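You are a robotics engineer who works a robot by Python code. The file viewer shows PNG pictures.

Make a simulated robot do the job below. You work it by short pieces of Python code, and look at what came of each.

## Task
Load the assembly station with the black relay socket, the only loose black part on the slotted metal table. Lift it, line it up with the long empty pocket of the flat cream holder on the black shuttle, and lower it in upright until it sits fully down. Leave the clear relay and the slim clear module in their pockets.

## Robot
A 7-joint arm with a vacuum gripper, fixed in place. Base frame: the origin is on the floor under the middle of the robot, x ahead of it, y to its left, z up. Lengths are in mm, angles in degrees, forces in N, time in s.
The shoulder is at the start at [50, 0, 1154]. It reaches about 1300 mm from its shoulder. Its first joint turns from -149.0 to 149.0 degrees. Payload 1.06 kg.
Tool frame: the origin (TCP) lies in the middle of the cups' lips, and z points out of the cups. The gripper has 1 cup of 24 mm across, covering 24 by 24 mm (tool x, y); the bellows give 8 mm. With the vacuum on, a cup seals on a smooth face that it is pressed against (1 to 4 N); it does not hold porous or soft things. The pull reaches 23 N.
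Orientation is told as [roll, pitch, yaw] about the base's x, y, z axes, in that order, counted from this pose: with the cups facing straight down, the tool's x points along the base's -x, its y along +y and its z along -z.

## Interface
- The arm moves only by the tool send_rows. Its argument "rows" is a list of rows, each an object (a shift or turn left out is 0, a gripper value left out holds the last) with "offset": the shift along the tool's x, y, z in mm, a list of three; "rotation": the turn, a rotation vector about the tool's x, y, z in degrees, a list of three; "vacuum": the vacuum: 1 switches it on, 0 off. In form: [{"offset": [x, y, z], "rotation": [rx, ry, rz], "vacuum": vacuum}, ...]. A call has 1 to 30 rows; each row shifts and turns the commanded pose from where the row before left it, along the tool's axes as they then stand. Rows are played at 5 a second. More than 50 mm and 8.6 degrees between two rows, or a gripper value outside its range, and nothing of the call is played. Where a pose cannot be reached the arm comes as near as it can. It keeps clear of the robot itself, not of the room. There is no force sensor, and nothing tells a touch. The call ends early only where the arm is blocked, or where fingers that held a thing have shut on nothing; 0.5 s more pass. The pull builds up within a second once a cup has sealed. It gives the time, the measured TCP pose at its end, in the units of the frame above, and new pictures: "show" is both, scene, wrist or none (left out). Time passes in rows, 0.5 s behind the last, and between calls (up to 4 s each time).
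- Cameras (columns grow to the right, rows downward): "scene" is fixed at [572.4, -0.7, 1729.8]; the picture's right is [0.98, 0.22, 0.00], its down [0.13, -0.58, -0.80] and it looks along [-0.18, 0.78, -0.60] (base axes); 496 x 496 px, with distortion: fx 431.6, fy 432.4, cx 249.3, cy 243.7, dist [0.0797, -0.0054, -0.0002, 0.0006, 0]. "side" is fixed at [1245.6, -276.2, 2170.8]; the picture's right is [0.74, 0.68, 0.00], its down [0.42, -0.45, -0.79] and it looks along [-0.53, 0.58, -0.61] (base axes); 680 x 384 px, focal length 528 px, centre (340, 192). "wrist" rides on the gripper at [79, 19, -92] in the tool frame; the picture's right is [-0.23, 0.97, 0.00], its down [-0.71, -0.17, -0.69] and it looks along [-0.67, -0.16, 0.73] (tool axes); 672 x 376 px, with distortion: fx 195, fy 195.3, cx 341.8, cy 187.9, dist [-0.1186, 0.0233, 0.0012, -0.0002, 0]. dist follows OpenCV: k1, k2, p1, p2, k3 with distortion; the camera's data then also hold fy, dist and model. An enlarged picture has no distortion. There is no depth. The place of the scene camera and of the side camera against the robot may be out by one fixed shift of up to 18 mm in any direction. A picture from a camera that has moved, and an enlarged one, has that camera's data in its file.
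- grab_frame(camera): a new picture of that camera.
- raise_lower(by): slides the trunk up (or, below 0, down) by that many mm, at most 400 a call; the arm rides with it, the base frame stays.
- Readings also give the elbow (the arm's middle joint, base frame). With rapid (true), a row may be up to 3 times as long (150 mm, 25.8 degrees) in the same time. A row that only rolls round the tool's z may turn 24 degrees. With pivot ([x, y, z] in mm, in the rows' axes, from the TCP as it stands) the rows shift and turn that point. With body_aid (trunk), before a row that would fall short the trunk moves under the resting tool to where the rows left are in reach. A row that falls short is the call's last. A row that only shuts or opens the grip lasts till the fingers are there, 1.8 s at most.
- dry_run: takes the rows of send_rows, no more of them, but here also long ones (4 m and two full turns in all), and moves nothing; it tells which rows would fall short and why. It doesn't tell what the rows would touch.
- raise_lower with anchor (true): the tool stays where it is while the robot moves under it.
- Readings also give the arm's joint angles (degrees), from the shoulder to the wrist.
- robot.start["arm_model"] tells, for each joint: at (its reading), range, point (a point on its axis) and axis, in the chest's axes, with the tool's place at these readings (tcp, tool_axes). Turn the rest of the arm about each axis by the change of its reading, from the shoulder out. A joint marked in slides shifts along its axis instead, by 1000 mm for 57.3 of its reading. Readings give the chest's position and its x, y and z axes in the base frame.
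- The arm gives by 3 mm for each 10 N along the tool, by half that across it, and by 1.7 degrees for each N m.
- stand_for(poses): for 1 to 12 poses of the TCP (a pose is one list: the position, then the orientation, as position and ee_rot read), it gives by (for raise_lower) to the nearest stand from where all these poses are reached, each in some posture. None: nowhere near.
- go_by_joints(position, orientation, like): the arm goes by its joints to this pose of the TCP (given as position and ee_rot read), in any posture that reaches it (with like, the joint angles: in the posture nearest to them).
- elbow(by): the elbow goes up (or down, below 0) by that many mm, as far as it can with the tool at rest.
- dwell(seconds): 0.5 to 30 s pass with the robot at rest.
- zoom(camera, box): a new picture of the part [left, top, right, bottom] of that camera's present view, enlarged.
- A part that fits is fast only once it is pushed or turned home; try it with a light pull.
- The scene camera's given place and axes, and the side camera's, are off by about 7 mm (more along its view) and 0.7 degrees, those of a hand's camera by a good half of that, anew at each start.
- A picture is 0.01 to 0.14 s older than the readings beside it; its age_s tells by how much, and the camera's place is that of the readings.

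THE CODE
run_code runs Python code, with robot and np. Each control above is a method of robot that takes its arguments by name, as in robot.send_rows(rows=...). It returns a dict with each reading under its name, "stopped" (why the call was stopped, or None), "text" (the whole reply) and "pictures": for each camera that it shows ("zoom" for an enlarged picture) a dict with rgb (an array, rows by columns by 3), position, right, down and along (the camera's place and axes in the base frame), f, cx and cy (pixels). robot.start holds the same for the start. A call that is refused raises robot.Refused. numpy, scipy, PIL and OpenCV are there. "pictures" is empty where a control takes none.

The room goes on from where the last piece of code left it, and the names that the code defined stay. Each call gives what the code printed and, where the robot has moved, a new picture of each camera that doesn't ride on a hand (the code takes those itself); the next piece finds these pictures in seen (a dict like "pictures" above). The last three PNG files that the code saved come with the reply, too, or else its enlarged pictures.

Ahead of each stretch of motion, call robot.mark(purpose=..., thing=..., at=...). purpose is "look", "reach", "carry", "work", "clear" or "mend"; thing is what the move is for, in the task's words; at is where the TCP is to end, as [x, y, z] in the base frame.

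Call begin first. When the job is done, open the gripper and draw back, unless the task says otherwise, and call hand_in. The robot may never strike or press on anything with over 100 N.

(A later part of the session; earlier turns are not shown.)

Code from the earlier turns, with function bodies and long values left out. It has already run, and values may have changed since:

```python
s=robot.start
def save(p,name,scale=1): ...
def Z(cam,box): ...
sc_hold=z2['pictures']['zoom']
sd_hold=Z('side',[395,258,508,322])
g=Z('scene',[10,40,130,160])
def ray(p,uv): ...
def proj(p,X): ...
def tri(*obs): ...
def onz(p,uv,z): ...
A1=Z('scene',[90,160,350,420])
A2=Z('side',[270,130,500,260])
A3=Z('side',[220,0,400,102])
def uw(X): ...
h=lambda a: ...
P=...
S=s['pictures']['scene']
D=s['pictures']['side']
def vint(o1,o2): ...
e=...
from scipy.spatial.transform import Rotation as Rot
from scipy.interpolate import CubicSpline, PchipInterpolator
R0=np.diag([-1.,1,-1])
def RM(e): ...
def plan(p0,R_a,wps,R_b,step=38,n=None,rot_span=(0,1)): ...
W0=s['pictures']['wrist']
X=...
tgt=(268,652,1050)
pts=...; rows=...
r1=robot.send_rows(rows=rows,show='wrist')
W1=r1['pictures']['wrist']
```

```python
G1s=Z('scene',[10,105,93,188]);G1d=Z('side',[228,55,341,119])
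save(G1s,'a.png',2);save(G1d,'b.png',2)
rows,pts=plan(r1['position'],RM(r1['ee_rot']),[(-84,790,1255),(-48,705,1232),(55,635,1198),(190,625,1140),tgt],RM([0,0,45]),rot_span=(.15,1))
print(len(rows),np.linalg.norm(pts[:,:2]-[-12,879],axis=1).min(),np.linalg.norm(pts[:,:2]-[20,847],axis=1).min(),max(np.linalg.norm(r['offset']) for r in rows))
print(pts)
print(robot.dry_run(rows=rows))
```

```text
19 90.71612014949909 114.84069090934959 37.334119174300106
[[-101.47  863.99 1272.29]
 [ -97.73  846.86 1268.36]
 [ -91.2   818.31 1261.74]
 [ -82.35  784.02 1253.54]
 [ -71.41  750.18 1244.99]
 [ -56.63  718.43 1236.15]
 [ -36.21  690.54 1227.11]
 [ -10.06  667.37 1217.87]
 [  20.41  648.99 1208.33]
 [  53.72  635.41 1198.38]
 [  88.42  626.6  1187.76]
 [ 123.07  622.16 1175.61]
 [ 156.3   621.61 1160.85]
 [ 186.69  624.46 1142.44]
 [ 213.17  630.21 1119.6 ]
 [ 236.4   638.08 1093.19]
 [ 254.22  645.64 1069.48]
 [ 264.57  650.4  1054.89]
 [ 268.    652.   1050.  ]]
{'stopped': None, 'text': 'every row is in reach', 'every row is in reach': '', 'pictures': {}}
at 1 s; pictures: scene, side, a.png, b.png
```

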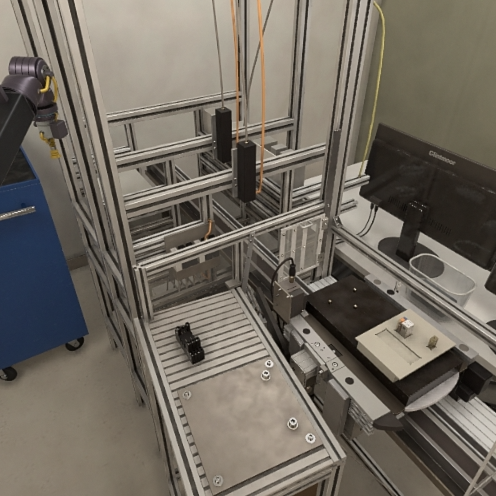

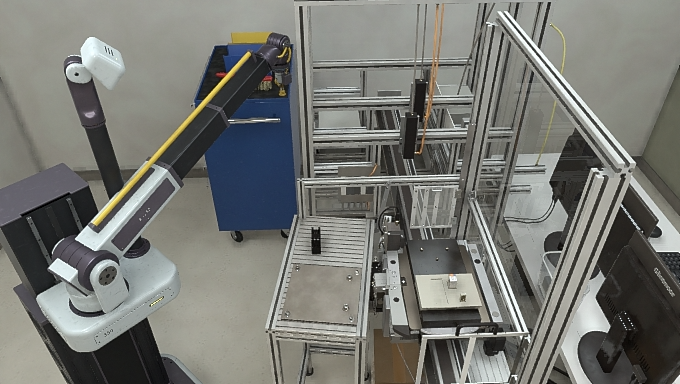

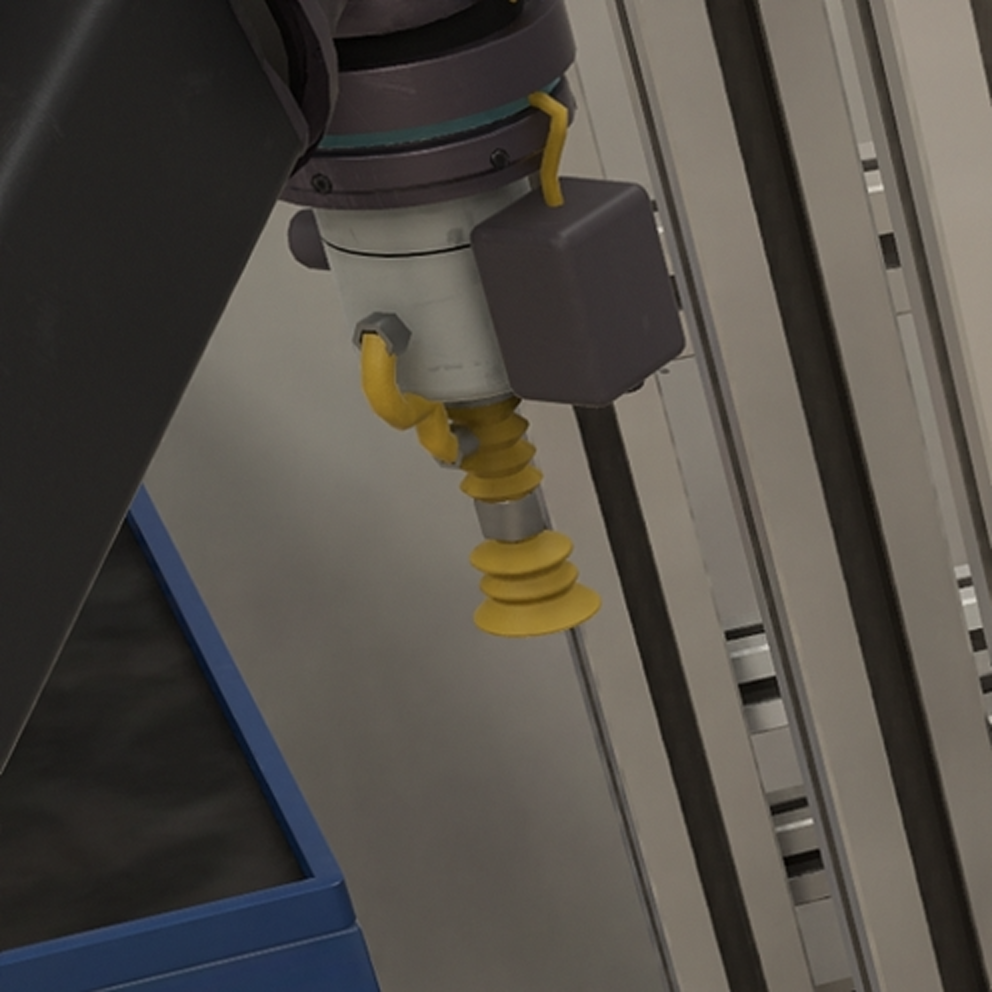

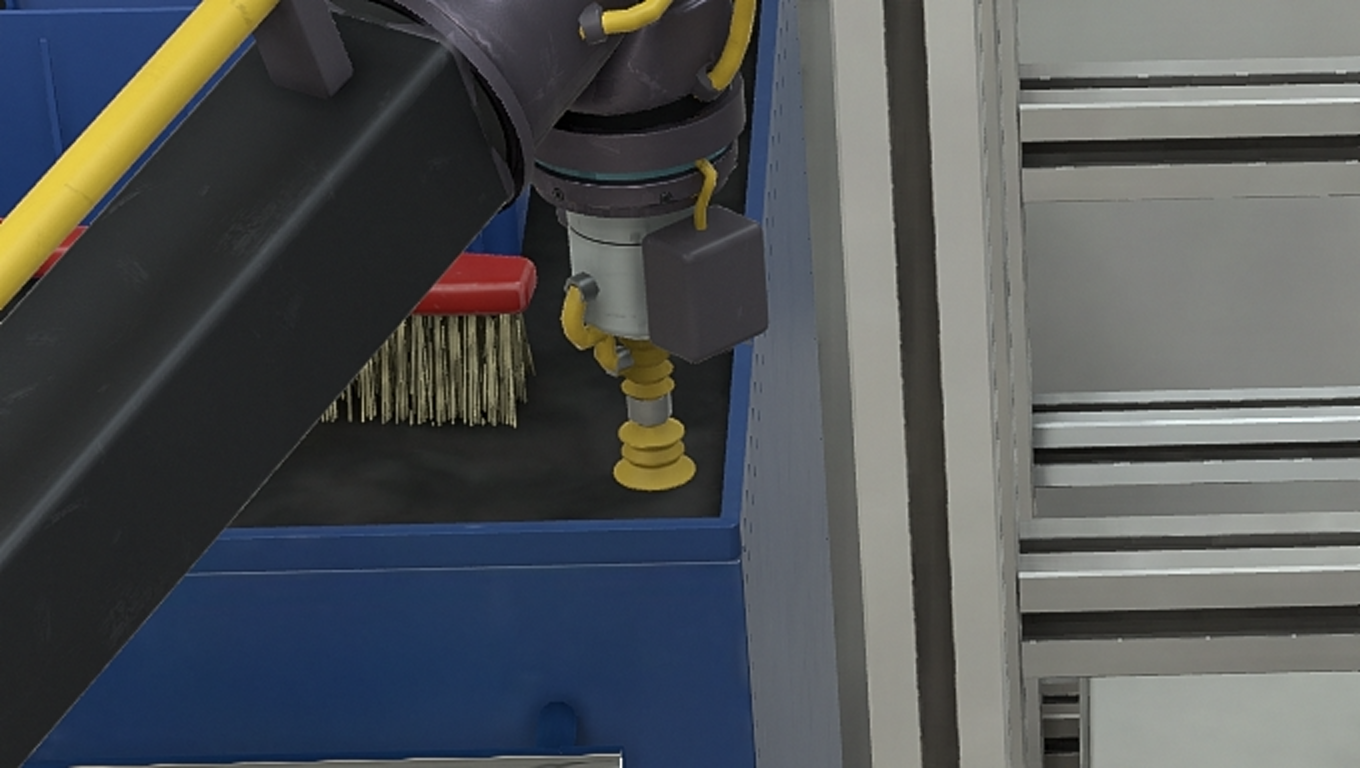

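```python
robot.mark(purpose='reach',thing='black relay socket',at=[272,657,925])
r2=robot.send_rows(rows=rows,show='wrist')
print(r2['text'])
W2=r2['pictures']['wrist'];save(W2,'a.png',2)
def ZA(cam,X,w=None,off=(0,0)):
    p={'scene':S,'side':D}[cam];c=proj(p,X)[0]+off
    if cam=='scene': w=w or 83;hh=w
    else: w=w or 113;hh=round(w*384/680)
    l=int(round(c[0]-w/2));t=int(round(c[1]-hh/2))
    return Z(cam,[l,t,l+w,t+hh])
G2s=ZA('scene',r2['position']);G2d=ZA('side',r2['position'])
save(G2s,'b.png',2);save(G2d,'c.png',2)
```

```text
clock: 5.4
position: [265.9, 653.5, 1050.3]
ee_rot: [0.2, 0.0, 44.9]
joint angles: [-71.6, 97.4, 6.1, 6.1, 0.2, -97.2, 26.8]
elbow: [234.8, 558.4, 1229.2]
joints allow a turn about the tool's z of: [140.0, -190.0]
trunk travel left (down, up): [-649.0, 61.0]
chest position: [-0.4, 0.0, 1155.2]
chest axes: [[1.0, 0.0, 0.0], [0.0, 1.0, -0.0002], [0.0, 0.0002, 1.0]]
at 5 s; pictures: scene, side, a.png, b.png, c.png
```

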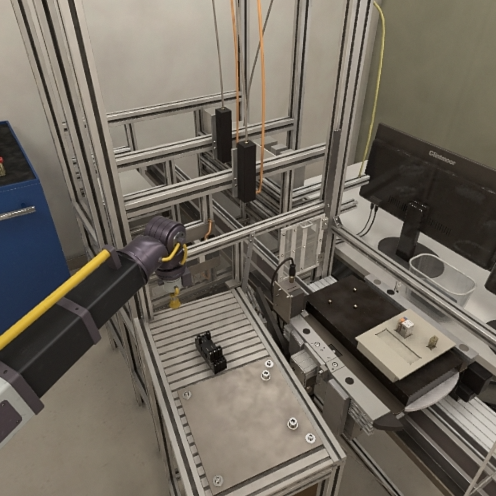

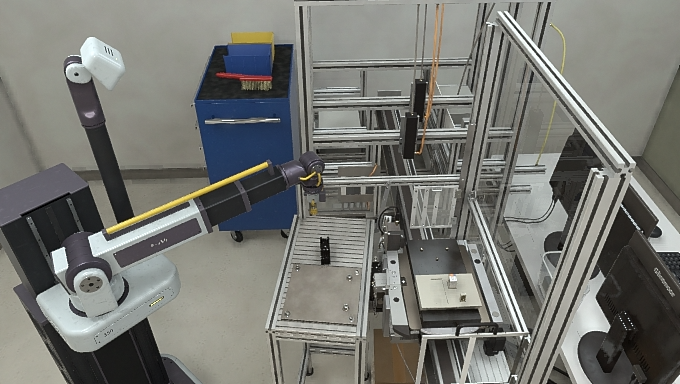

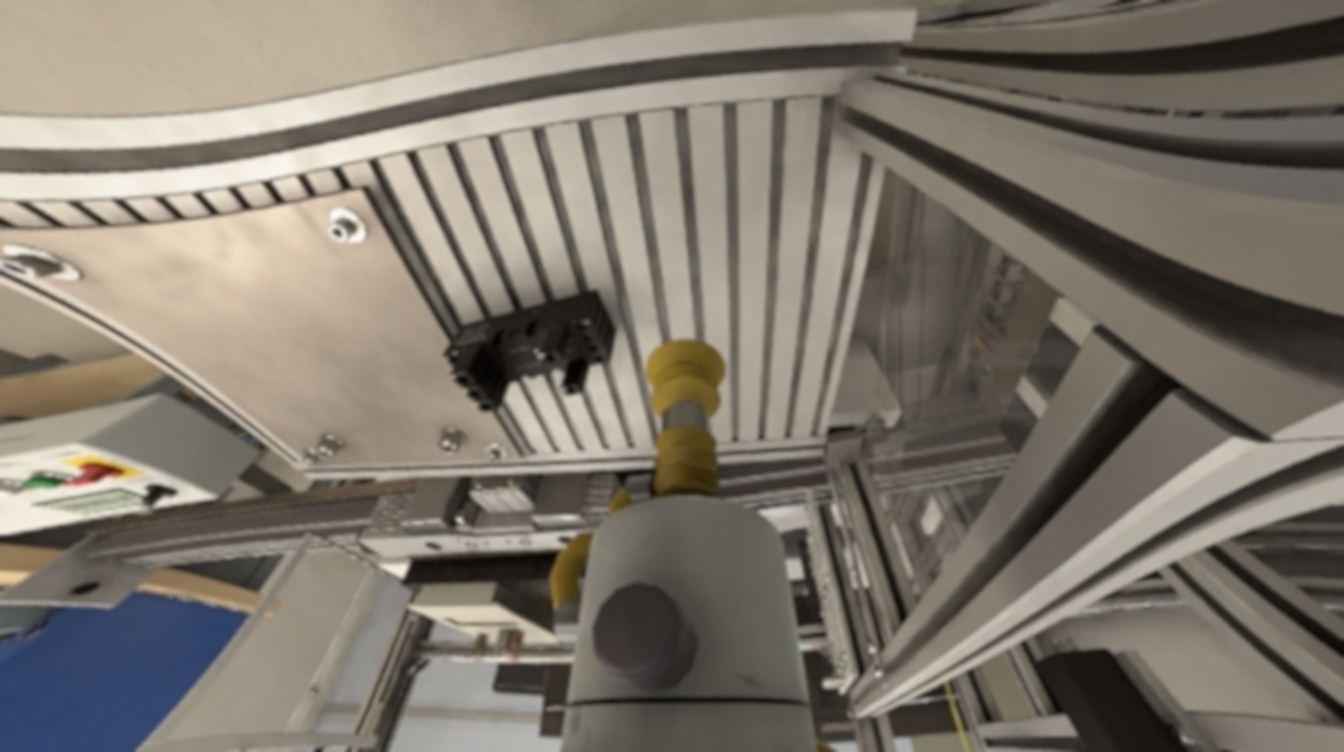

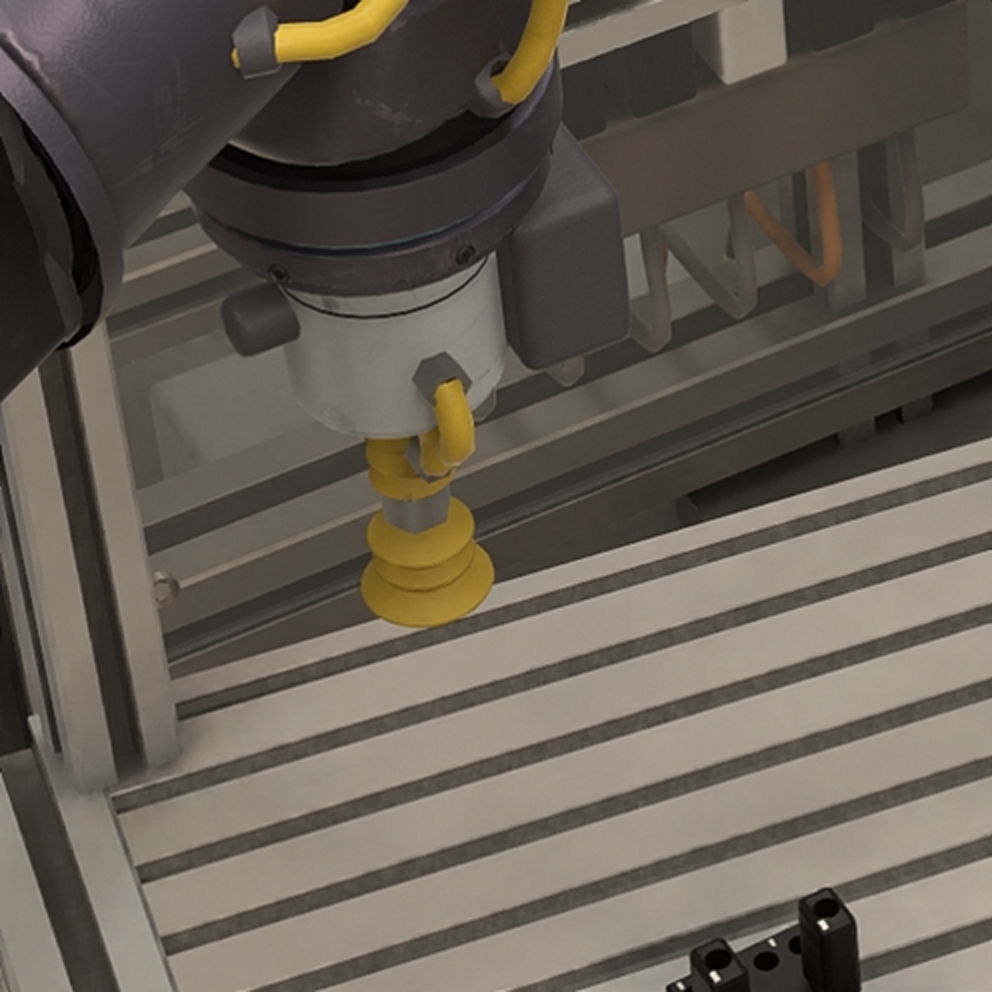

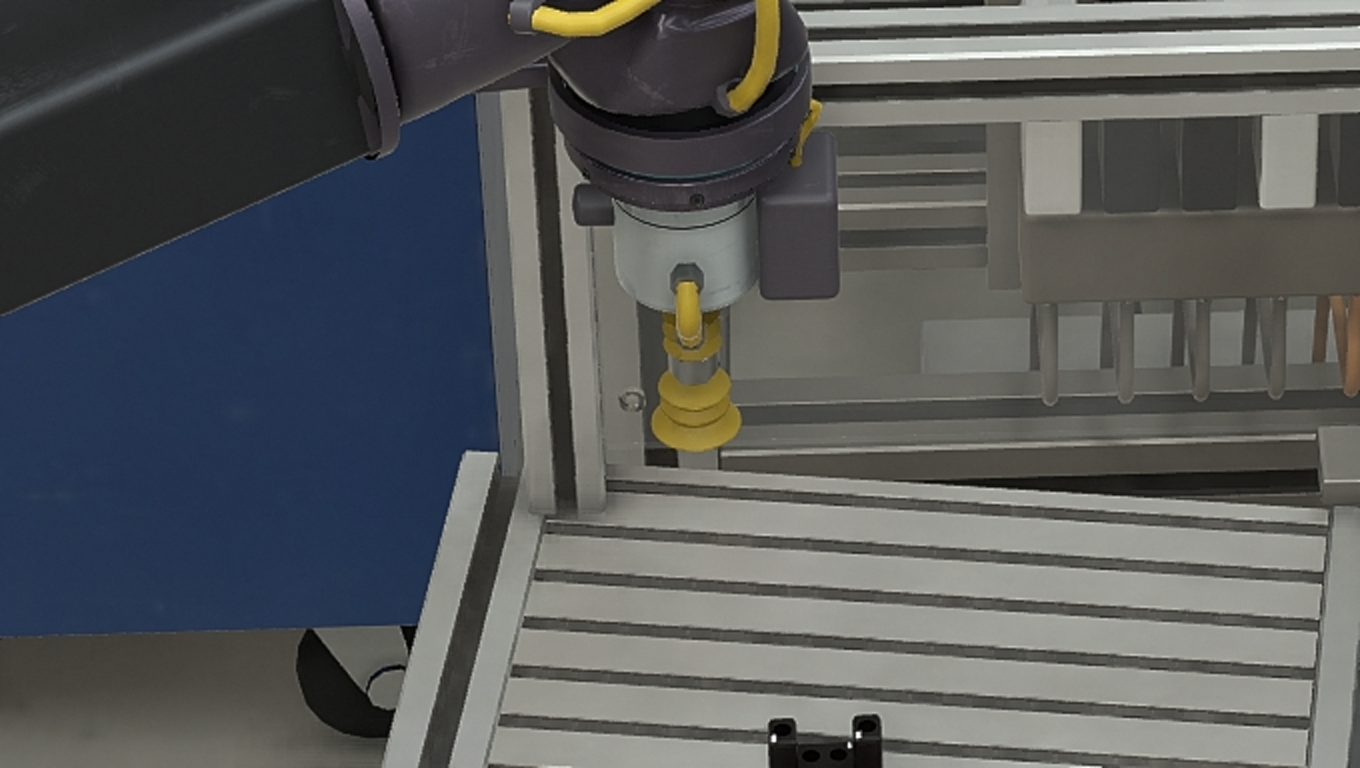

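```python
K2s=Z('scene',[170,311,253,394]);K2d=Z('side',[268,219,381,283])
K2w=Z('wrist',[210,130,370,220])
print({a:b for a,b in K2w.items() if a!='rgb'})
save(K2s['rgb'][110:390,120:380],'a.png',4);save(K2d['rgb'][85:295,260:420],'b.png',5);save(K2w,'c.png',2)
```

```text
{'position': array([ 196.5,  610.7, 1141.5]), 'right': array([-0.52,  0.85,  0.  ]), 'down': array([0.62, 0.38, 0.69]), 'along': array([ 0.58,  0.36, -0.73]), 'f': 768.4, 'cx': 557.3, 'cy': 244.2, 'age_s': 0.02}
at 5 s; pictures: a.png, b.png, c.png
```

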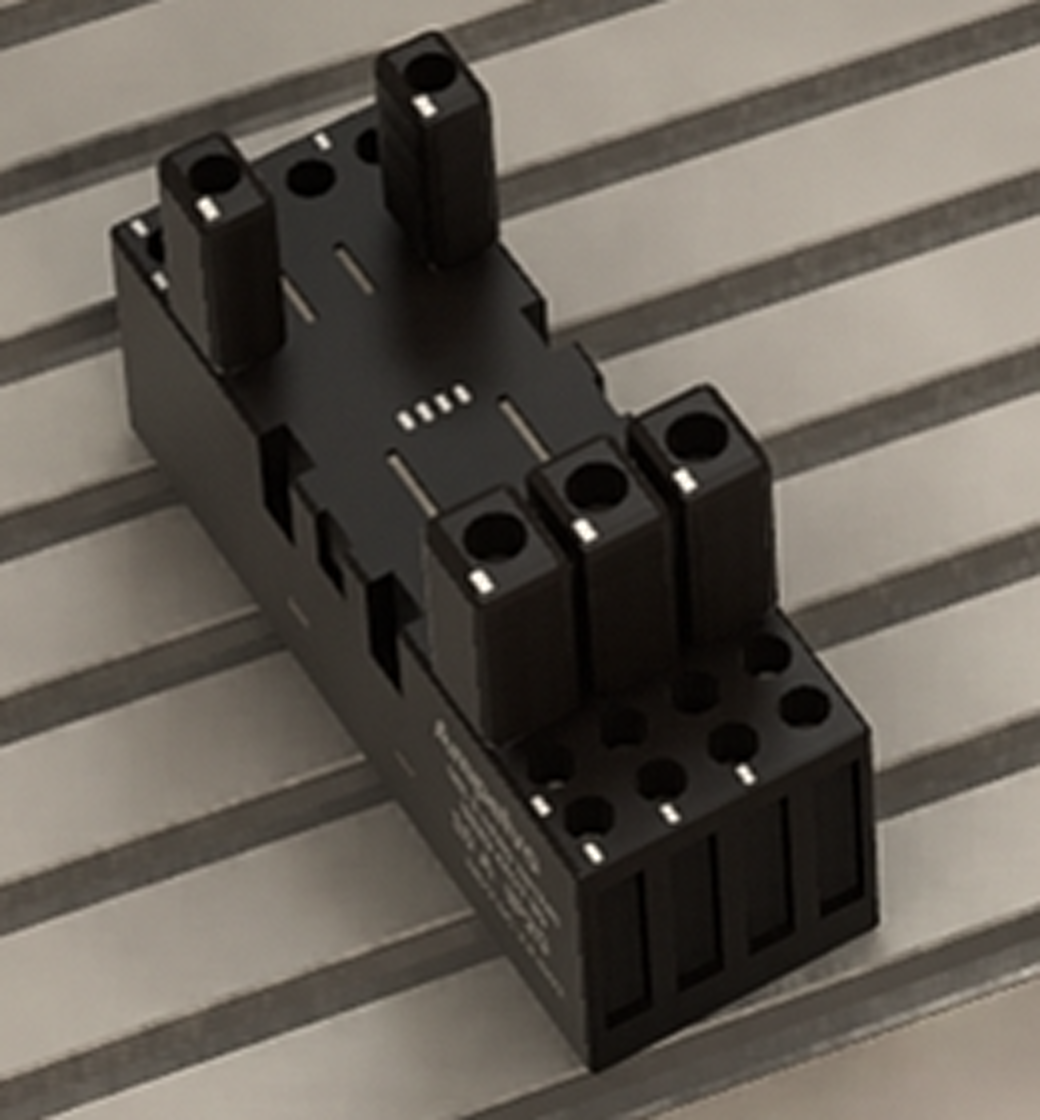

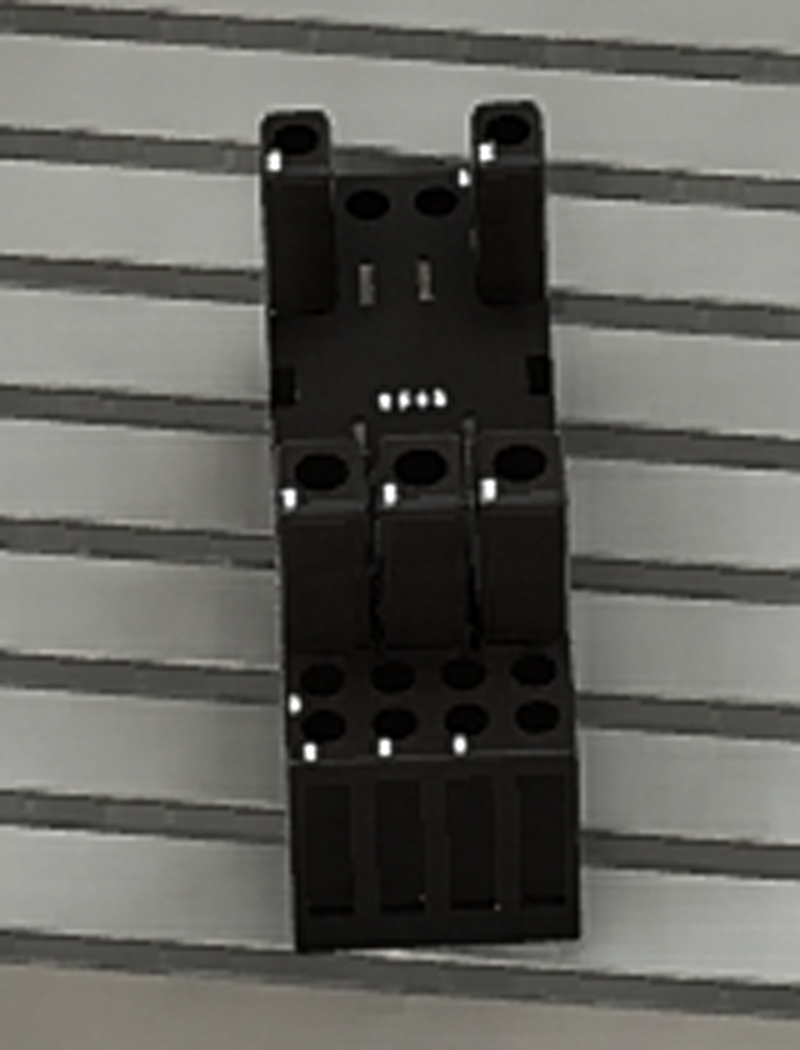

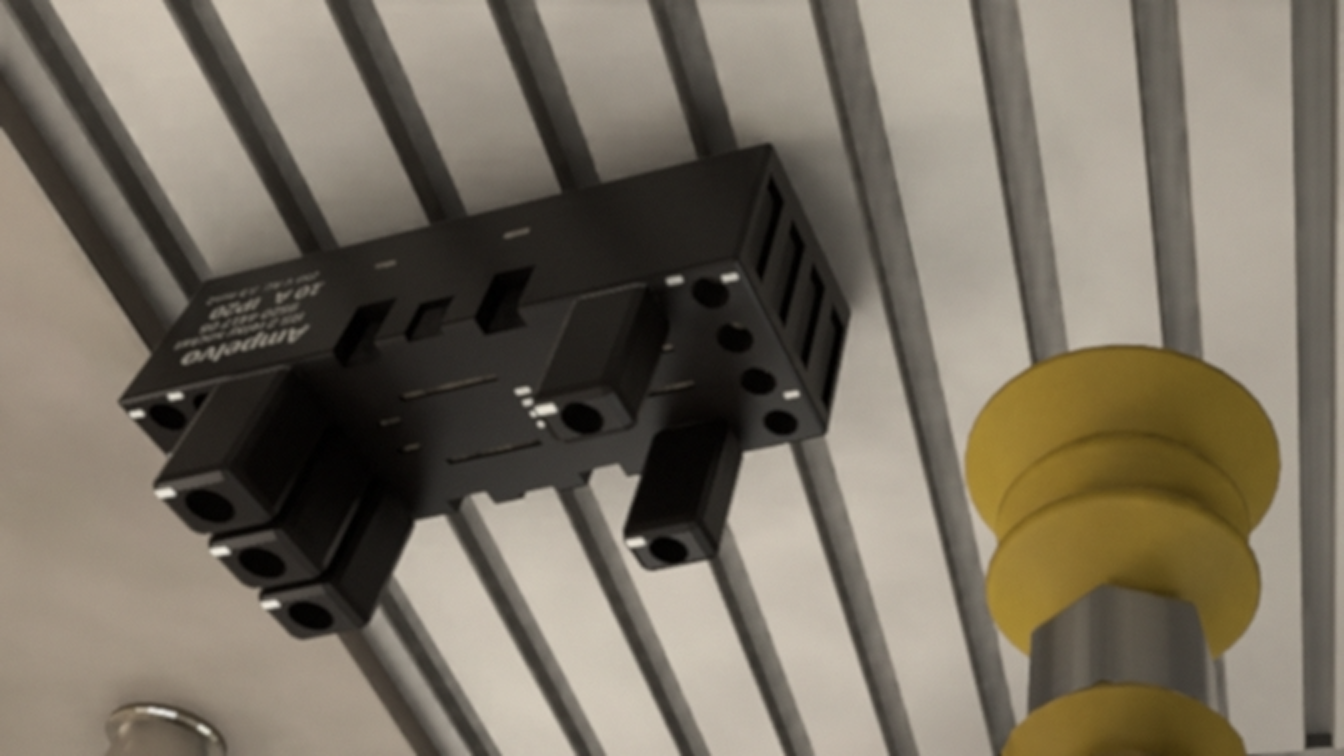

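```python
B2s=Z('scene',[170,340,325,495]);B2d=Z('side',[265,258,378,322])
B2w=Z('wrist',[60,80,380,260])
save(B2s,'a.png',2);save(B2d,'b.png',2);save(B2w,'c.png',2)
Cw=Z('wrist',[286,155,398,218])
```

```text
at 5 s; pictures: a.png, b.png, c.png
```

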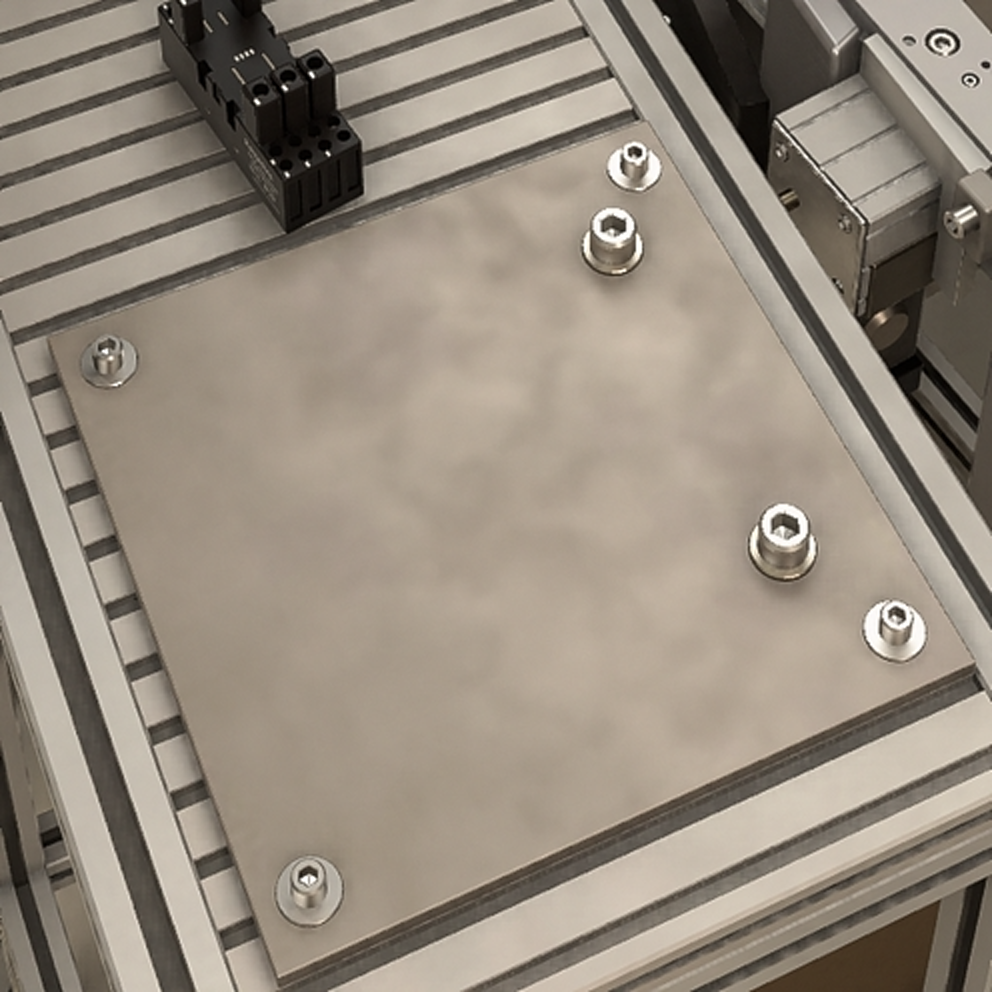

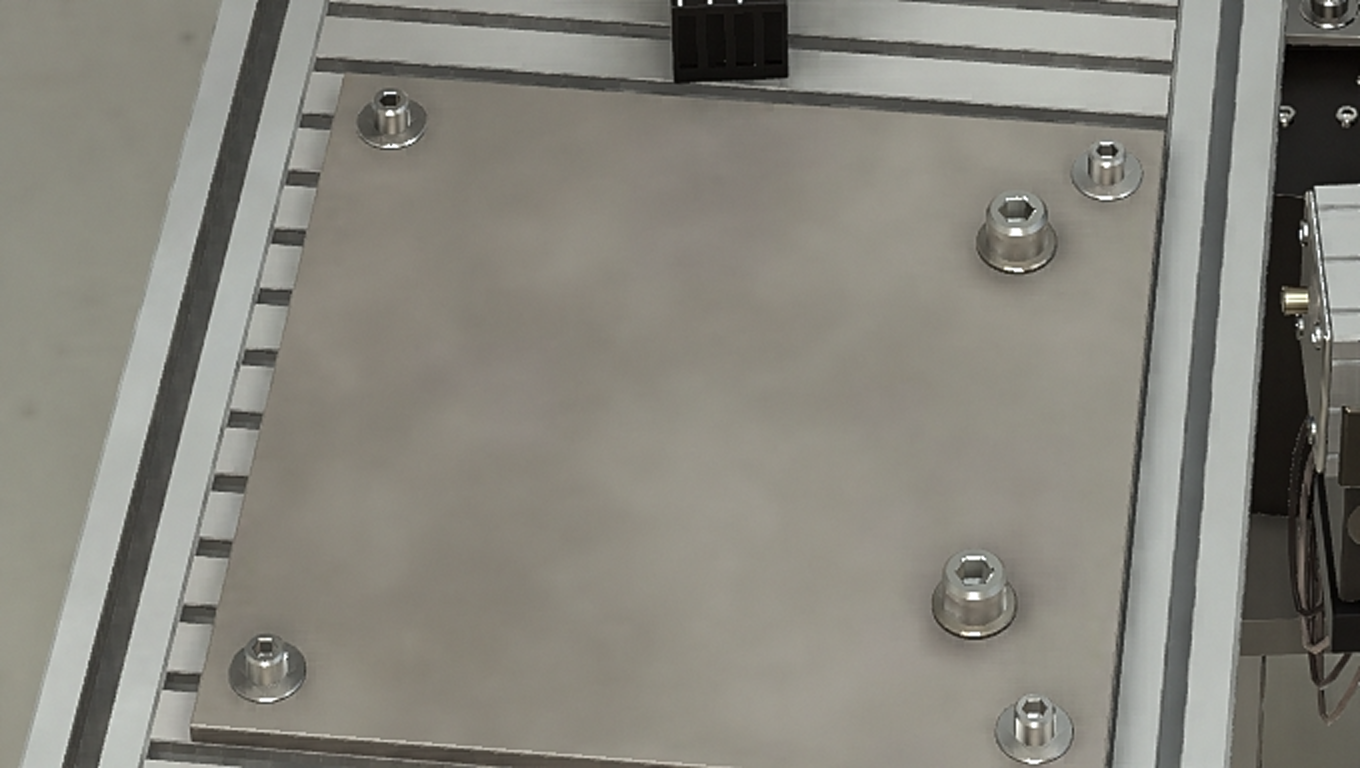

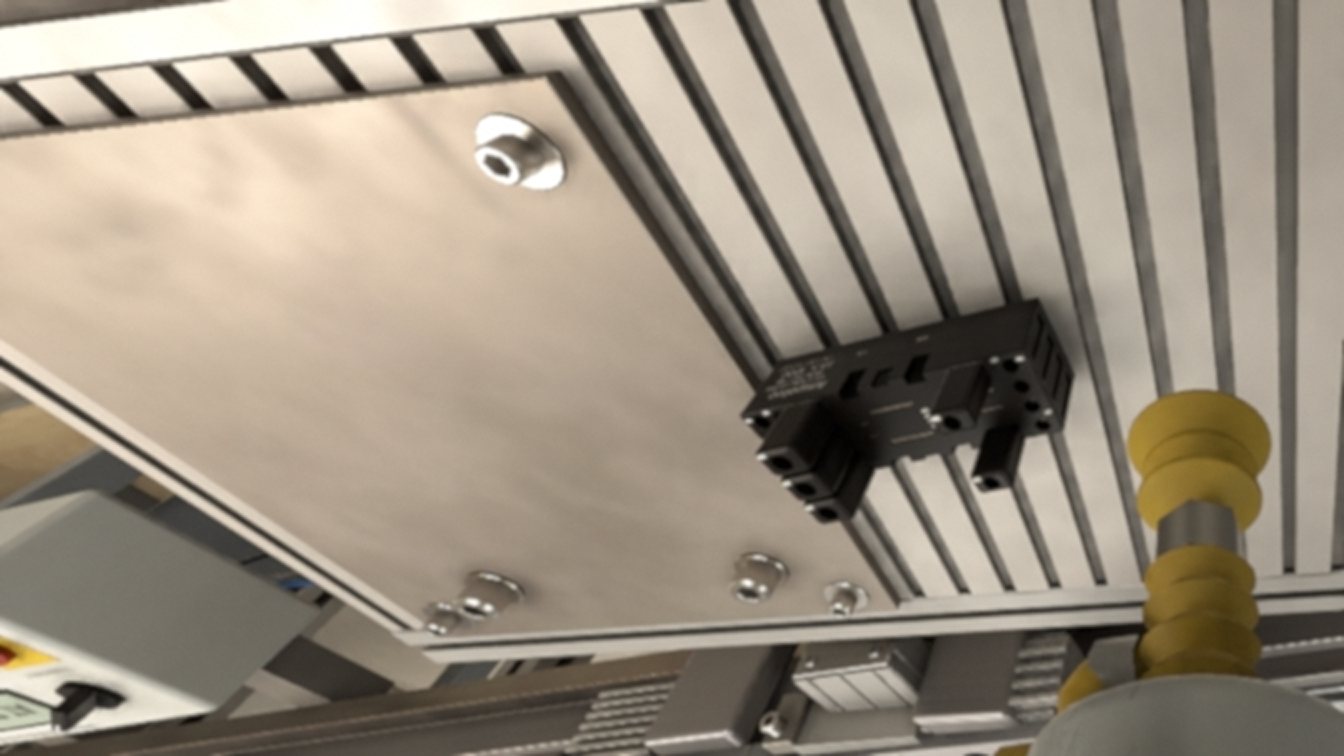

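```python
from scipy.optimize import least_squares
from scipy.ndimage import map_coordinates
def samp(im,uv): return map_coordinates(im,[uv[...,1]-.5,uv[...,0]-.5],order=1,mode='nearest')
def cupfit(p,z,uv0,arc=100):
    im=p['rgb'].astype(float);y=(im[...,0]+im[...,1])/2-im[...,2]
    C=onz(p,uv0,z);r=12
    for it in range(3):
        a0=np.arctan2(*(np.array(p['position'])-C)[[1,0]]);E=[]
        for a in a0+np.radians(np.linspace(-arc,arc,60)):
            rr=np.linspace(r-2,r+2,81);X=C+np.outer(rr,[np.cos(a),np.sin(a),0])
            v=samp(y,proj(p,X));hi=np.median(v[5:20]);lo=np.median(v[-20:-5])
            if hi-lo<20: continue
            f=np.clip((v-lo)/(hi-lo),0,1);e=rr[10]+f[10:71].mean()*(rr[70]-rr[10])
            E.append(C[:2]+e*np.array([np.cos(a),np.sin(a)]))
        E=np.array(E);q=least_squares(lambda x:np.linalg.norm(E-x[:2],axis=1)-x[2],[*C[:2],r],loss='soft_l1',f_scale=.1)
        C=np.r_[q.x[:2],z];r=q.x[2]
    return proj(p,C)[0],r,np.std(q.fun),C
def blob(p,uv,rad=4,thr=90):
    im=p['rgb'].astype(float).mean(2);u,v=uv
    for it in range(3):
        yy,xx=np.mgrid[:im.shape[0],:im.shape[1]]+.5
        w=np.clip(im-thr,0,None)*((xx-u)**2+(yy-v)**2<rad**2)
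        if w.sum()==0: return np.array(uv)
        u,v=(w*xx).sum()/w.sum(),(w*yy).sum()/w.sum()
    return np.array([u,v])
poses={0:s,1:r1,2:r2}
OBS=[] # (cam, pose id, picture, uv, name, sigma px)
for cam,i,p,uv in [('scene',1,G1s,(537,610)),('side',1,G1d,(654,470)),('scene',2,G2s,(428,581)),('side',2,G2d,(696,421)),('wrist',2,K2w,(1123,460))]:
    c=cupfit(p,poses[i]['position'][2],h(uv));print(cam,i,c[0]*2,c[1:],poses[i]['position'])
    OBS.append((cam,i,p,c[0],'TCP',.7))
a=lambda u,v:(120+u/4,110+v/4);b=lambda u,v:(260+u/5,85+v/5);c=lambda u,v:(u/2,v/2)
F={'hFL':((213,174),(296,138),(582,418)),'hFR':((430,71),(507,130),(668,550)),'hNL':((494,536),(321,471),(211,506)),'hNM':((596,486),(420,467),(261,562)),'hNR':((696,437),(519,463),(312,615)),
'wFL':((208,208),(274,160),(545,409)),'wFR':((425,105),(486,152),(636,542)),'wNL':((482,581),(289,498),(166,493)),'wNM':((584,529),(390,493),(220,551)),'wNR':((684,479),(488,489),(271,605)),
'm1':((406,420),(385,402),(522,391)),'m4':((462,394),(440,398),(541,424)),'h2':((310,178),(367,204),(735,338)),'wb2':((322,141),(464,178),(792,394)),'wb1':((139,228),None,(730,277)),'wb0':((159,281),None,(674,280)),
'wn1':((594,852),(310,751),(137,413)),'wn0':((541,804),(294,704),(175,396)),
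'bNL':((594,1073),(298,953),None),'bNR':((879,922),(580,938),None),'bFL':((131,432),None,(771,143)),'tFL':((111,230),None,(738,262)),'tNL':((582,880),(291,763),(119,403)),'tNR':((869,728),(577,752),None)}
for k,(A,B,C) in F.items():
    sg=1 if k[0] in 'bt' else .5
    if A: OBS.append(('scene',2,K2s,a(*A),'s_'+k,sg))
    if B: OBS.append(('side',2,K2d,b(*B),'s_'+k,sg))
    if C: OBS.append(('wrist',2,K2w,c(*C),'s_'+k,sg*1.3))
F={'b1':((107,346),(390,97),(497,165)),'b2':((634,152),(1107,150),(841,608)),'b3':((614,224),(1017,209),(745,591)),'b4':((785,523),(974,569),(470,608)),'b5':((897,613),(1035,707),(436,628)),'b6':((308,872),(265,645),None),'pc':((48,338),(346,74),(546,75))}
for k,(A,B,C) in F.items():
    OBS.append(('scene',2,B2s,h(A),k,.6));OBS.append(('side',2,B2d,h(B),k,.6))
    if C: OBS.append(('wrist',2,B2w,h(C),k,.8))
for k,(A,B) in {'pkFL':((120.5,202),(432,250)),'pkFR':((168,177),(564,246)),'pkNR':((320,305),(641,541)),'pkNL':((273,336),(502,546))}.items():
    OBS.append(('scene',0,sc_hold,A,k,.7));OBS.append(('side',0,sd_hold,h(B),k,.7))
for k in ['bar screw','bar screw2','r screw','cyl screw','door screw','door screw b']:
    OBS.append(('scene',0,A1,h(P[k][0]),k,.7));OBS.append(('side',0,A2,h(P[k][1]),k,.7))
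def corr(p,cam,x,pose=None,dp=None):
    q=dict(p)
    if cam=='wrist':
        R=RM(pose['ee_rot']);t=R@x[12:15];dR=Rot.from_rotvec(R@np.radians(x[15:18])).as_matrix()
        pos=p['position']+t
        if dp is not None:
            E=Rot.from_rotvec(np.radians(dp[3:])).as_matrix();T=np.array(pose['position'])
            pos=T+dp[:3]+E@(pos-T);dR=E@dR
    else:
        o=0 if cam=='scene' else 6;pos=p['position']+x[o:o+3]+x[18:21];dR=Rot.from_rotvec(np.radians(x[o+3:o+6])).as_matrix()
    q['position']=pos
    for k in('right','down','along'):q[k]=dR@p[k]
    return q
def BA(OBS,show=True):
    names=sorted({o[4] for o in OBS}-{'TCP'});ids=sorted(poses)
    X0=[tri(*[(o[2],o[3]) for o in OBS if o[4]==n])[0] for n in names]
    sig=np.r_[[6]*3,[.5]*3,[6]*3,[.5]*3,[2.5]*3,[.3]*3,[9]*3,np.tile([.4]*3+[.08]*3,len(ids))];n0=len(sig)
    def res(x):
        X=x[n0:].reshape(-1,3);dp=x[21:n0].reshape(-1,6);r=[]
        for cam,i,p,uv,n,sg in OBS:
            d=dp[ids.index(i)];Q=np.array(poses[i]['position'])+d[:3] if n=='TCP' else X[names.index(n)]
            r.append((proj(corr(p,cam,x,poses[i],d),Q)[0]-uv)/sg)
        return np.r_[np.ravel(r),x[:n0]/sig]
    q=least_squares(res,np.r_[np.zeros(n0),np.ravel(X0)],loss='soft_l1',f_scale=2,x_scale='jac',max_nfev=30)
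    sd=np.sqrt(np.diag(np.linalg.inv(q.jac.T@q.jac)))
    X=dict(zip(names,q.x[n0:].reshape(-1,3)));SD=dict(zip(names,sd[n0:].reshape(-1,3)))
    rr=q.fun[:2*len(OBS)].reshape(-1,2)
    print('rms',rr.std(),'\n',q.x[:21].reshape(-1,3),'\n',q.x[21:n0].reshape(-1,6))
    for o,e in zip(OBS,rr):
        if abs(e).max()>2: print('big',o[0],o[1],o[4],e)
    if show:
        for n in names: print(n,X[n],uw(X[n]),SD[n])
    return q.x[:21],dict(zip(ids,q.x[21:n0].reshape(-1,6))),X
cx,DP,X=BA(OBS)
```

```text
scene 1 [538.27 610.56] (np.float64(11.793142579144362), np.float64(0.041838114510491166), array([ -82.38,  826.91, 1273.6 ])) [-102.7, 869.7, 1273.6]
side 1 [654.48 470.79] (np.float64(12.334438040870612), np.float64(0.050202727158358704), array([ -77.33,  853.74, 1273.6 ])) [-102.7, 869.7, 1273.6]
scene 2 [427.82 580.16] (np.float64(12.062157525675921), np.float64(0.04902160125073647), array([ 261.82,  629.83, 1050.3 ])) [265.9, 653.5, 1050.3]
side 2 [696.12 422.24] (np.float64(12.267378830600578), np.float64(0.04311068317193692), array([ 282.92,  643.58, 1050.3 ])) [265.9, 653.5, 1050.3]
wrist 2 [1122.03  470.69] (np.float64(12.66594045685109), np.float64(0.04031210134879892), array([ 267.9 ,  655.28, 1050.3 ])) [265.9, 653.5, 1050.3]
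rms 3.0666500684033995 
 [[ 7.01  1.9   5.14]
 [ 0.23 -0.26 -0.02]
 [-3.7  -1.51  2.05]
 [-0.09  0.15  0.01]
 [-0.3  -1.14  1.3 ]
 [-0.3   0.65 -0.3 ]
 [ 2.08  0.08  4.13]] 
 [[ 0.    0.   -0.    0.   -0.    0.  ]
 [ 0.66 -0.13 -7.59 -0.   -0.    0.  ]
 [-0.03 -1.56 -7.76  0.12  0.08  0.14]]
big scene 1 TCP [ -6.11 -12.83]
big side 1 TCP [2.52 1.76]
big scene 2 s_h2 [-32.87  13.49]
big wrist 2 s_h2 [0.62 3.72]
big side 2 s_bNL [2.86 0.97]
big side 2 s_bNR [3.   0.96]
big scene 2 s_tNR [12.41 -0.86]
big side 2 s_tNR [10.55  3.75]
big wrist 2 b3 [1.43 2.16]
big scene 2 b4 [-0.38  2.68]
big scene 2 b5 [-0.88  2.41]
big scene 2 b6 [-3.08  1.19]
big side 2 b6 [ 6.   -0.38]
big scene 0 pkFL [6.7  0.04]
big side 0 pkFL [-2.77 -0.76]
big scene 0 pkFR [ 6.12 -1.09]
big side 0 pkFR [-4.92  0.26]
big scene 0 pkNL [5.04 0.55]
big scene 0 r screw [-0.02 -2.06]
b1 [341.   498.22 956.66] [593.42 111.17 956.66] [0.84 1.7  7.64]
b2 [492.49 613.95 954.02] [782.37  85.89 954.02] [1.54 1.73 7.74]
b3 [492.19 578.5  959.49] [757.09  61.03 959.49] [1.53 1.78 7.7 ]
b4 [563.59 483.01 958.84] [740.06 -56.98 958.84] [1.94 2.15 7.68]
b5 [599.99 465.03 953.31] [753.09 -95.43 953.31] [2.15 2.29 7.71]
b6 [448.3  354.86 950.28] [567.92 -66.07 950.28] [1.79 2.69 7.87]
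bar screw [ 393.84  886.18 1092.98] [ 905.11  348.14 1092.98] [1.92 3.48 7.96]
bar screw2 [ 390.32  884.42 1076.65] [ 901.38  349.38 1076.65] [1.92 3.49 8.02]
cyl screw [ 298.18 1079.15 1122.49] [ 973.92  552.23 1122.49] [3.23 5.89 8.57]
door screw [ 467.35  946.85 1066.38] [ 999.99  339.06 1066.38] [2.14 3.78 8.13]
door screw b [522.37 998.75 915.01] [1075.6   336.85  915.01] [2.64 4.52 8.91]
pc [318.18 502.73 946.48] [580.47 130.49 946.48] [0.79 1.67 7.67]
pkFL [ 713.71  688.12 1018.52] [ 991.24  -18.09 1018.52] [3.24 3.62 8.42]
pkFR [ 736.32  710.75 1017.89] [1023.24  -18.08 1017.89] [3.29 3.7  8.36]
pkNL [ 779.31  623.18 1017.71] [ 991.71 -110.4  1017.71] [3.31 2.86 7.97]
pkNR [ 801.35  649.73 1013.39] [1026.07 -107.21 1013.39] [3.36 2.49 7.78]
r screw [ 572.11 1065.96 1101.77] [1158.29  349.2  1101.77] [2.68 4.37 8.2 ]
s_bFL [316.32 626.71 939.9 ] [666.82 219.48 939.9 ] [0.75 1.45 7.79]
s_bNL [379.47 568.35 934.64] [670.21 133.55 934.64] [1.38 2.54 8.19]
s_bNR [402.15 589.04 936.99] [700.87 132.15 936.99] [1.33 2.56 8.16]
s_h2 [328.   631.81 969.92] [678.69 214.83 969.92] [0.73 1.38 7.68]
s_hFL [330.98 617.4  991.22] [670.61 202.53 991.22] [0.65 1.36 7.59]
s_hFR [347.04 634.18 991.08] [693.83 203.04 991.08] [0.72 1.37 7.61]
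s_hNL [369.07 582.42 991.06] [672.81 150.86 991.06] [0.83 1.46 7.57]
s_hNM [376.43 589.89 991.05] [683.3  150.94 991.05] [0.86 1.46 7.57]
s_hNR [383.7  597.71 990.79] [693.96 151.33 990.79] [0.9  1.46 7.58]
s_m1 [350.9  610.32 969.62] [679.69 183.44 969.62] [0.76 1.42 7.66]
s_m4 [355.16 614.38 969.84] [685.57 183.3  969.84] [0.78 1.42 7.66]
s_tFL [316.32 627.06 969.03] [667.07 219.72 969.03] [0.7  1.39 7.69]
s_tNL [381.79 564.07 969.02] [668.82 128.9  969.02] [0.94 1.56 7.63]
s_tNR [405.79 591.15 964.12] [704.94 131.07 964.12] [ 8.26  9.18 15.19]
s_wFL [331.81 613.21 991.33] [668.24 198.98 991.33] [0.65 1.36 7.59]
s_wFR [347.8  630.12 991.04] [691.49 199.63 991.04] [0.72 1.37 7.6 ]
s_wNL [369.5  577.24 991.12] [669.45 146.9  991.12] [0.83 1.47 7.56]
s_wNM [376.83 584.94 991.13] [680.07 147.15 991.13] [0.87 1.46 7.57]
s_wNR [384.08 592.6  991.04] [690.61 147.45 991.04] [0.9  1.46 7.58]
s_wb0 [322.9  621.26 969.63] [667.62 210.97 969.63] [0.65 1.38 7.67]
s_wb1 [318.9  627.2  969.45] [668.99 218.   969.45] [0.64 1.37 7.67]
s_wb2 [332.64 641.77 969.39] [689.01 218.59 969.39] [0.69 1.38 7.68]
s_wn0 [375.98 570.56 969.65] [669.3  137.59 969.65] [0.88 1.52 7.63]
s_wn1 [382.09 566.66 969.47] [670.87 130.51 969.47] [0.91 1.54 7.63]
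at 5 s; pictures: none, as the robot has not moved
```

```python
cw=cupfit(Cw,r2['position'][2],proj(Cw,[267.9,655.3,1050.3])[0]);print(cw)
CUPW=cw
def BA(OBS,show=True,extra=None):
    names=sorted({o[4] for o in OBS}-{'TCP'});ids=sorted(poses)
    X0=[tri(*[(o[2],o[3]) for o in OBS if o[4]==n])[0] for n in names]
    sig=np.r_[[6]*3,[.5]*3,[6]*3,[.5]*3,[3]*3,[.3]*3,[9]*3,np.tile([.4]*3+[.08]*3,len(ids))];n0=len(sig)
    grp={}
    for j,o in enumerate(OBS): grp.setdefault((id(o[2]),o[1]),[]).append(j)
    UV=np.array([o[3] for o in OBS],float);SG=np.array([o[5] for o in OBS])[:,None]
    ni=np.array([-1 if o[4]=='TCP' else names.index(o[4]) for o in OBS])
    def res(x):
        X=x[n0:].reshape(-1,3);dp=x[21:n0].reshape(-1,6);r=np.zeros((len(OBS),2))
        for js in grp.values():
            cam,i,p=OBS[js[0]][:3];d=dp[ids.index(i)]
            Q=np.vstack([X,np.array(poses[i]['position'])+d[:3]])[ni[js]]
            r[js]=proj(corr(p,cam,x,poses[i],d),Q)
        dist=np.linalg.norm(corr(Cw,'wrist',x,r2)['position']-r2['position'])
        want=np.linalg.norm(CUPW[3]-Cw['position'])*12.05/CUPW[1]
        ex=extra(dict(zip(names,X))) if extra else []
        return np.r_[np.ravel((r-UV)/SG),x[:n0]/sig,(dist-want)/1.5,ex]
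    q=least_squares(res,np.r_[np.zeros(n0),np.ravel(X0)],method='lm')
    sd=np.sqrt(np.diag(np.linalg.inv(q.jac.T@q.jac)))
    X=dict(zip(names,q.x[n0:].reshape(-1,3)));SD=dict(zip(names,sd[n0:].reshape(-1,3)))
    rr=q.fun[:2*len(OBS)].reshape(-1,2)
    print('rms',rr.std(),'\n',q.x[:21].reshape(-1,3),'\n',q.x[21:n0].reshape(-1,6))
    for o,e in zip(OBS,rr):
        if abs(e).max()>2: print('big',o[0],o[1],o[4],e)
    if show:
        for n in names: print(n,X[n],uw(X[n]),SD[n])
    return q.x[:21],dict(zip(ids,q.x[21:n0].reshape(-1,6))),X
cx,DP,X=BA(OBS)
```

```text
(array([340.46, 183.97]), np.float64(12.722030356982808), np.float64(0.03709374670777126), array([ 267.86,  655.29, 1050.3 ]))
rms 1.9085820377857872 
 [[12.14 -0.31  7.79]
 [ 0.27  0.16  0.37]
 [-8.79  1.82 -3.56]
 [-0.05  0.27  0.12]
 [ 1.29 -0.72  2.49]
 [-0.12 -0.27 -0.15]
 [ 7.54  3.41  9.51]] 
 [[ 0.    0.    0.    0.    0.    0.  ]
 [ 0.05  0.08 -0.03  0.    0.    0.  ]
 [-0.07 -0.09  0.01  0.02 -0.01  0.01]]
big scene 2 s_h2 [-16.56  11.61]
big side 2 s_h2 [10.93  1.94]
big wrist 2 s_h2 [ 3.54 12.25]
big wrist 2 s_bFL [-0.86 -2.05]
big wrist 2 b4 [1.21 2.27]
b1 [341.61 499.9  964.69] [595.03 111.93 964.69] [0.69 0.8  0.82]
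b2 [493.54 614.15 964.33] [783.25  85.29 964.33] [0.94 0.88 0.98]
b3 [493.33 578.88 969.61] [758.17  60.49 969.61] [0.92 0.89 0.98]
b4 [565.13 483.37 969.81] [741.4  -57.81 969.81] [1.06 1.11 1.23]
b5 [601.56 465.24 964.79] [754.35 -96.39 964.79] [1.14 1.19 1.35]
b6 [452.83 352.7  966.34] [569.6  -70.8  966.34] [1.04 1.21 1.61]
bar screw [ 394.25  885.58 1102.37] [ 904.98  347.42 1102.37] [1.63 2.86 2.52]
bar screw2 [ 390.34  884.48 1085.53] [ 901.43  349.41 1085.53] [1.66 2.89 2.59]
cyl screw [ 300.52 1073.49 1135.1 ] [ 971.57  546.58 1135.1 ] [2.1  3.75 2.85]
door screw [ 466.27  948.15 1073.91] [1000.15  340.74 1073.91] [1.63 2.94 2.64]
door screw b [ 519.3  1002.94  920.08] [1076.39  341.98  920.08] [2.01 3.28 3.31]
pc [318.65 504.62 954.3 ] [582.14 131.5  954.3 ] [0.67 0.8  0.81]
pkFL [ 712.48  691.69 1024.24] [ 992.9   -14.7  1024.24] [1.37 1.43 1.71]
pkFR [ 735.23  714.98 1023.11] [1025.45  -14.32 1023.11] [1.44 1.48 1.78]
pkNL [ 778.68  625.11 1025.42] [ 992.63 -108.58 1025.42] [1.48 1.51 1.82]
pkNR [ 801.03  649.55 1023.64] [1025.71 -107.11 1023.64] [1.55 1.56 1.89]
r screw [ 570.85 1065.81 1109.87] [1157.29  349.99 1109.87] [1.67 3.14 2.74]
s_bFL [316.71 628.01 949.11] [668.02 220.12 949.11] [0.67 0.68 0.83]
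s_bNL [381.94 565.89 948.32] [670.22 130.07 948.32] [0.98 1.37 1.79]
s_bNR [403.19 587.58 948.97] [700.58 130.39 948.97] [0.99 1.38 1.74]
s_h2 [330.88 634.56 977.98] [682.67 214.73 977.98] [0.58 0.57 0.61]
s_hFL [331.49 618.71 999.71] [671.89 203.1  999.71] [0.56 0.54 0.58]
s_hFR [347.62 635.35 999.87] [695.07 203.45 999.87] [0.58 0.55 0.59]
s_hNL [369.87 583.55 999.65] [674.17 151.09 999.65] [0.62 0.63 0.65]
s_hNM [377.27 590.97 999.77] [684.65 151.11 999.77] [0.63 0.62 0.65]
s_hNR [384.57 598.73 999.66] [695.3  151.44 999.66] [0.64 0.63 0.66]
s_m1 [351.52 611.57 978.39] [681.   183.88 978.39] [0.61 0.6  0.63]
s_m4 [355.79 615.58 978.68] [686.87 183.7  978.68] [0.62 0.6  0.63]
s_tFL [316.65 628.37 977.91] [668.23 220.42 977.91] [0.63 0.62 0.73]
s_tNL [382.64 565.23 977.72] [670.25 129.1  977.72] [0.71 0.72 0.75]
s_tNR [403.11 587.81 976.8 ] [700.68 130.6  976.8 ] [0.95 1.36 1.69]
s_wFL [332.33 614.53 999.79] [669.53 199.55 999.79] [0.56 0.55 0.58]
s_wFR [348.39 631.3  999.8 ] [692.74 200.05 999.8 ] [0.58 0.55 0.59]
s_wNL [370.31 578.36 999.68] [670.81 147.12 999.68] [0.62 0.63 0.65]
s_wNM [377.68 586.01 999.82] [681.43 147.31 999.82] [0.63 0.63 0.66]
s_wNR [384.96 593.62 999.87] [691.96 147.54 999.87] [0.65 0.63 0.66]
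s_wb0 [323.27 622.58 978.44] [668.82 211.65 978.44] [0.58 0.57 0.61]
s_wb1 [319.24 628.51 978.33] [670.16 218.69 978.33] [0.57 0.56 0.61]
s_wb2 [333.12 642.97 978.35] [690.2  219.09 978.35] [0.59 0.56 0.62]
s_wn0 [376.8  571.74 978.32] [670.72 137.84 978.32] [0.66 0.68 0.68]
s_wn1 [382.95 567.8  978.18] [672.28 130.71 978.18] [0.67 0.69 0.7 ]
at 5 s; pictures: none, as the robot has not moved
```

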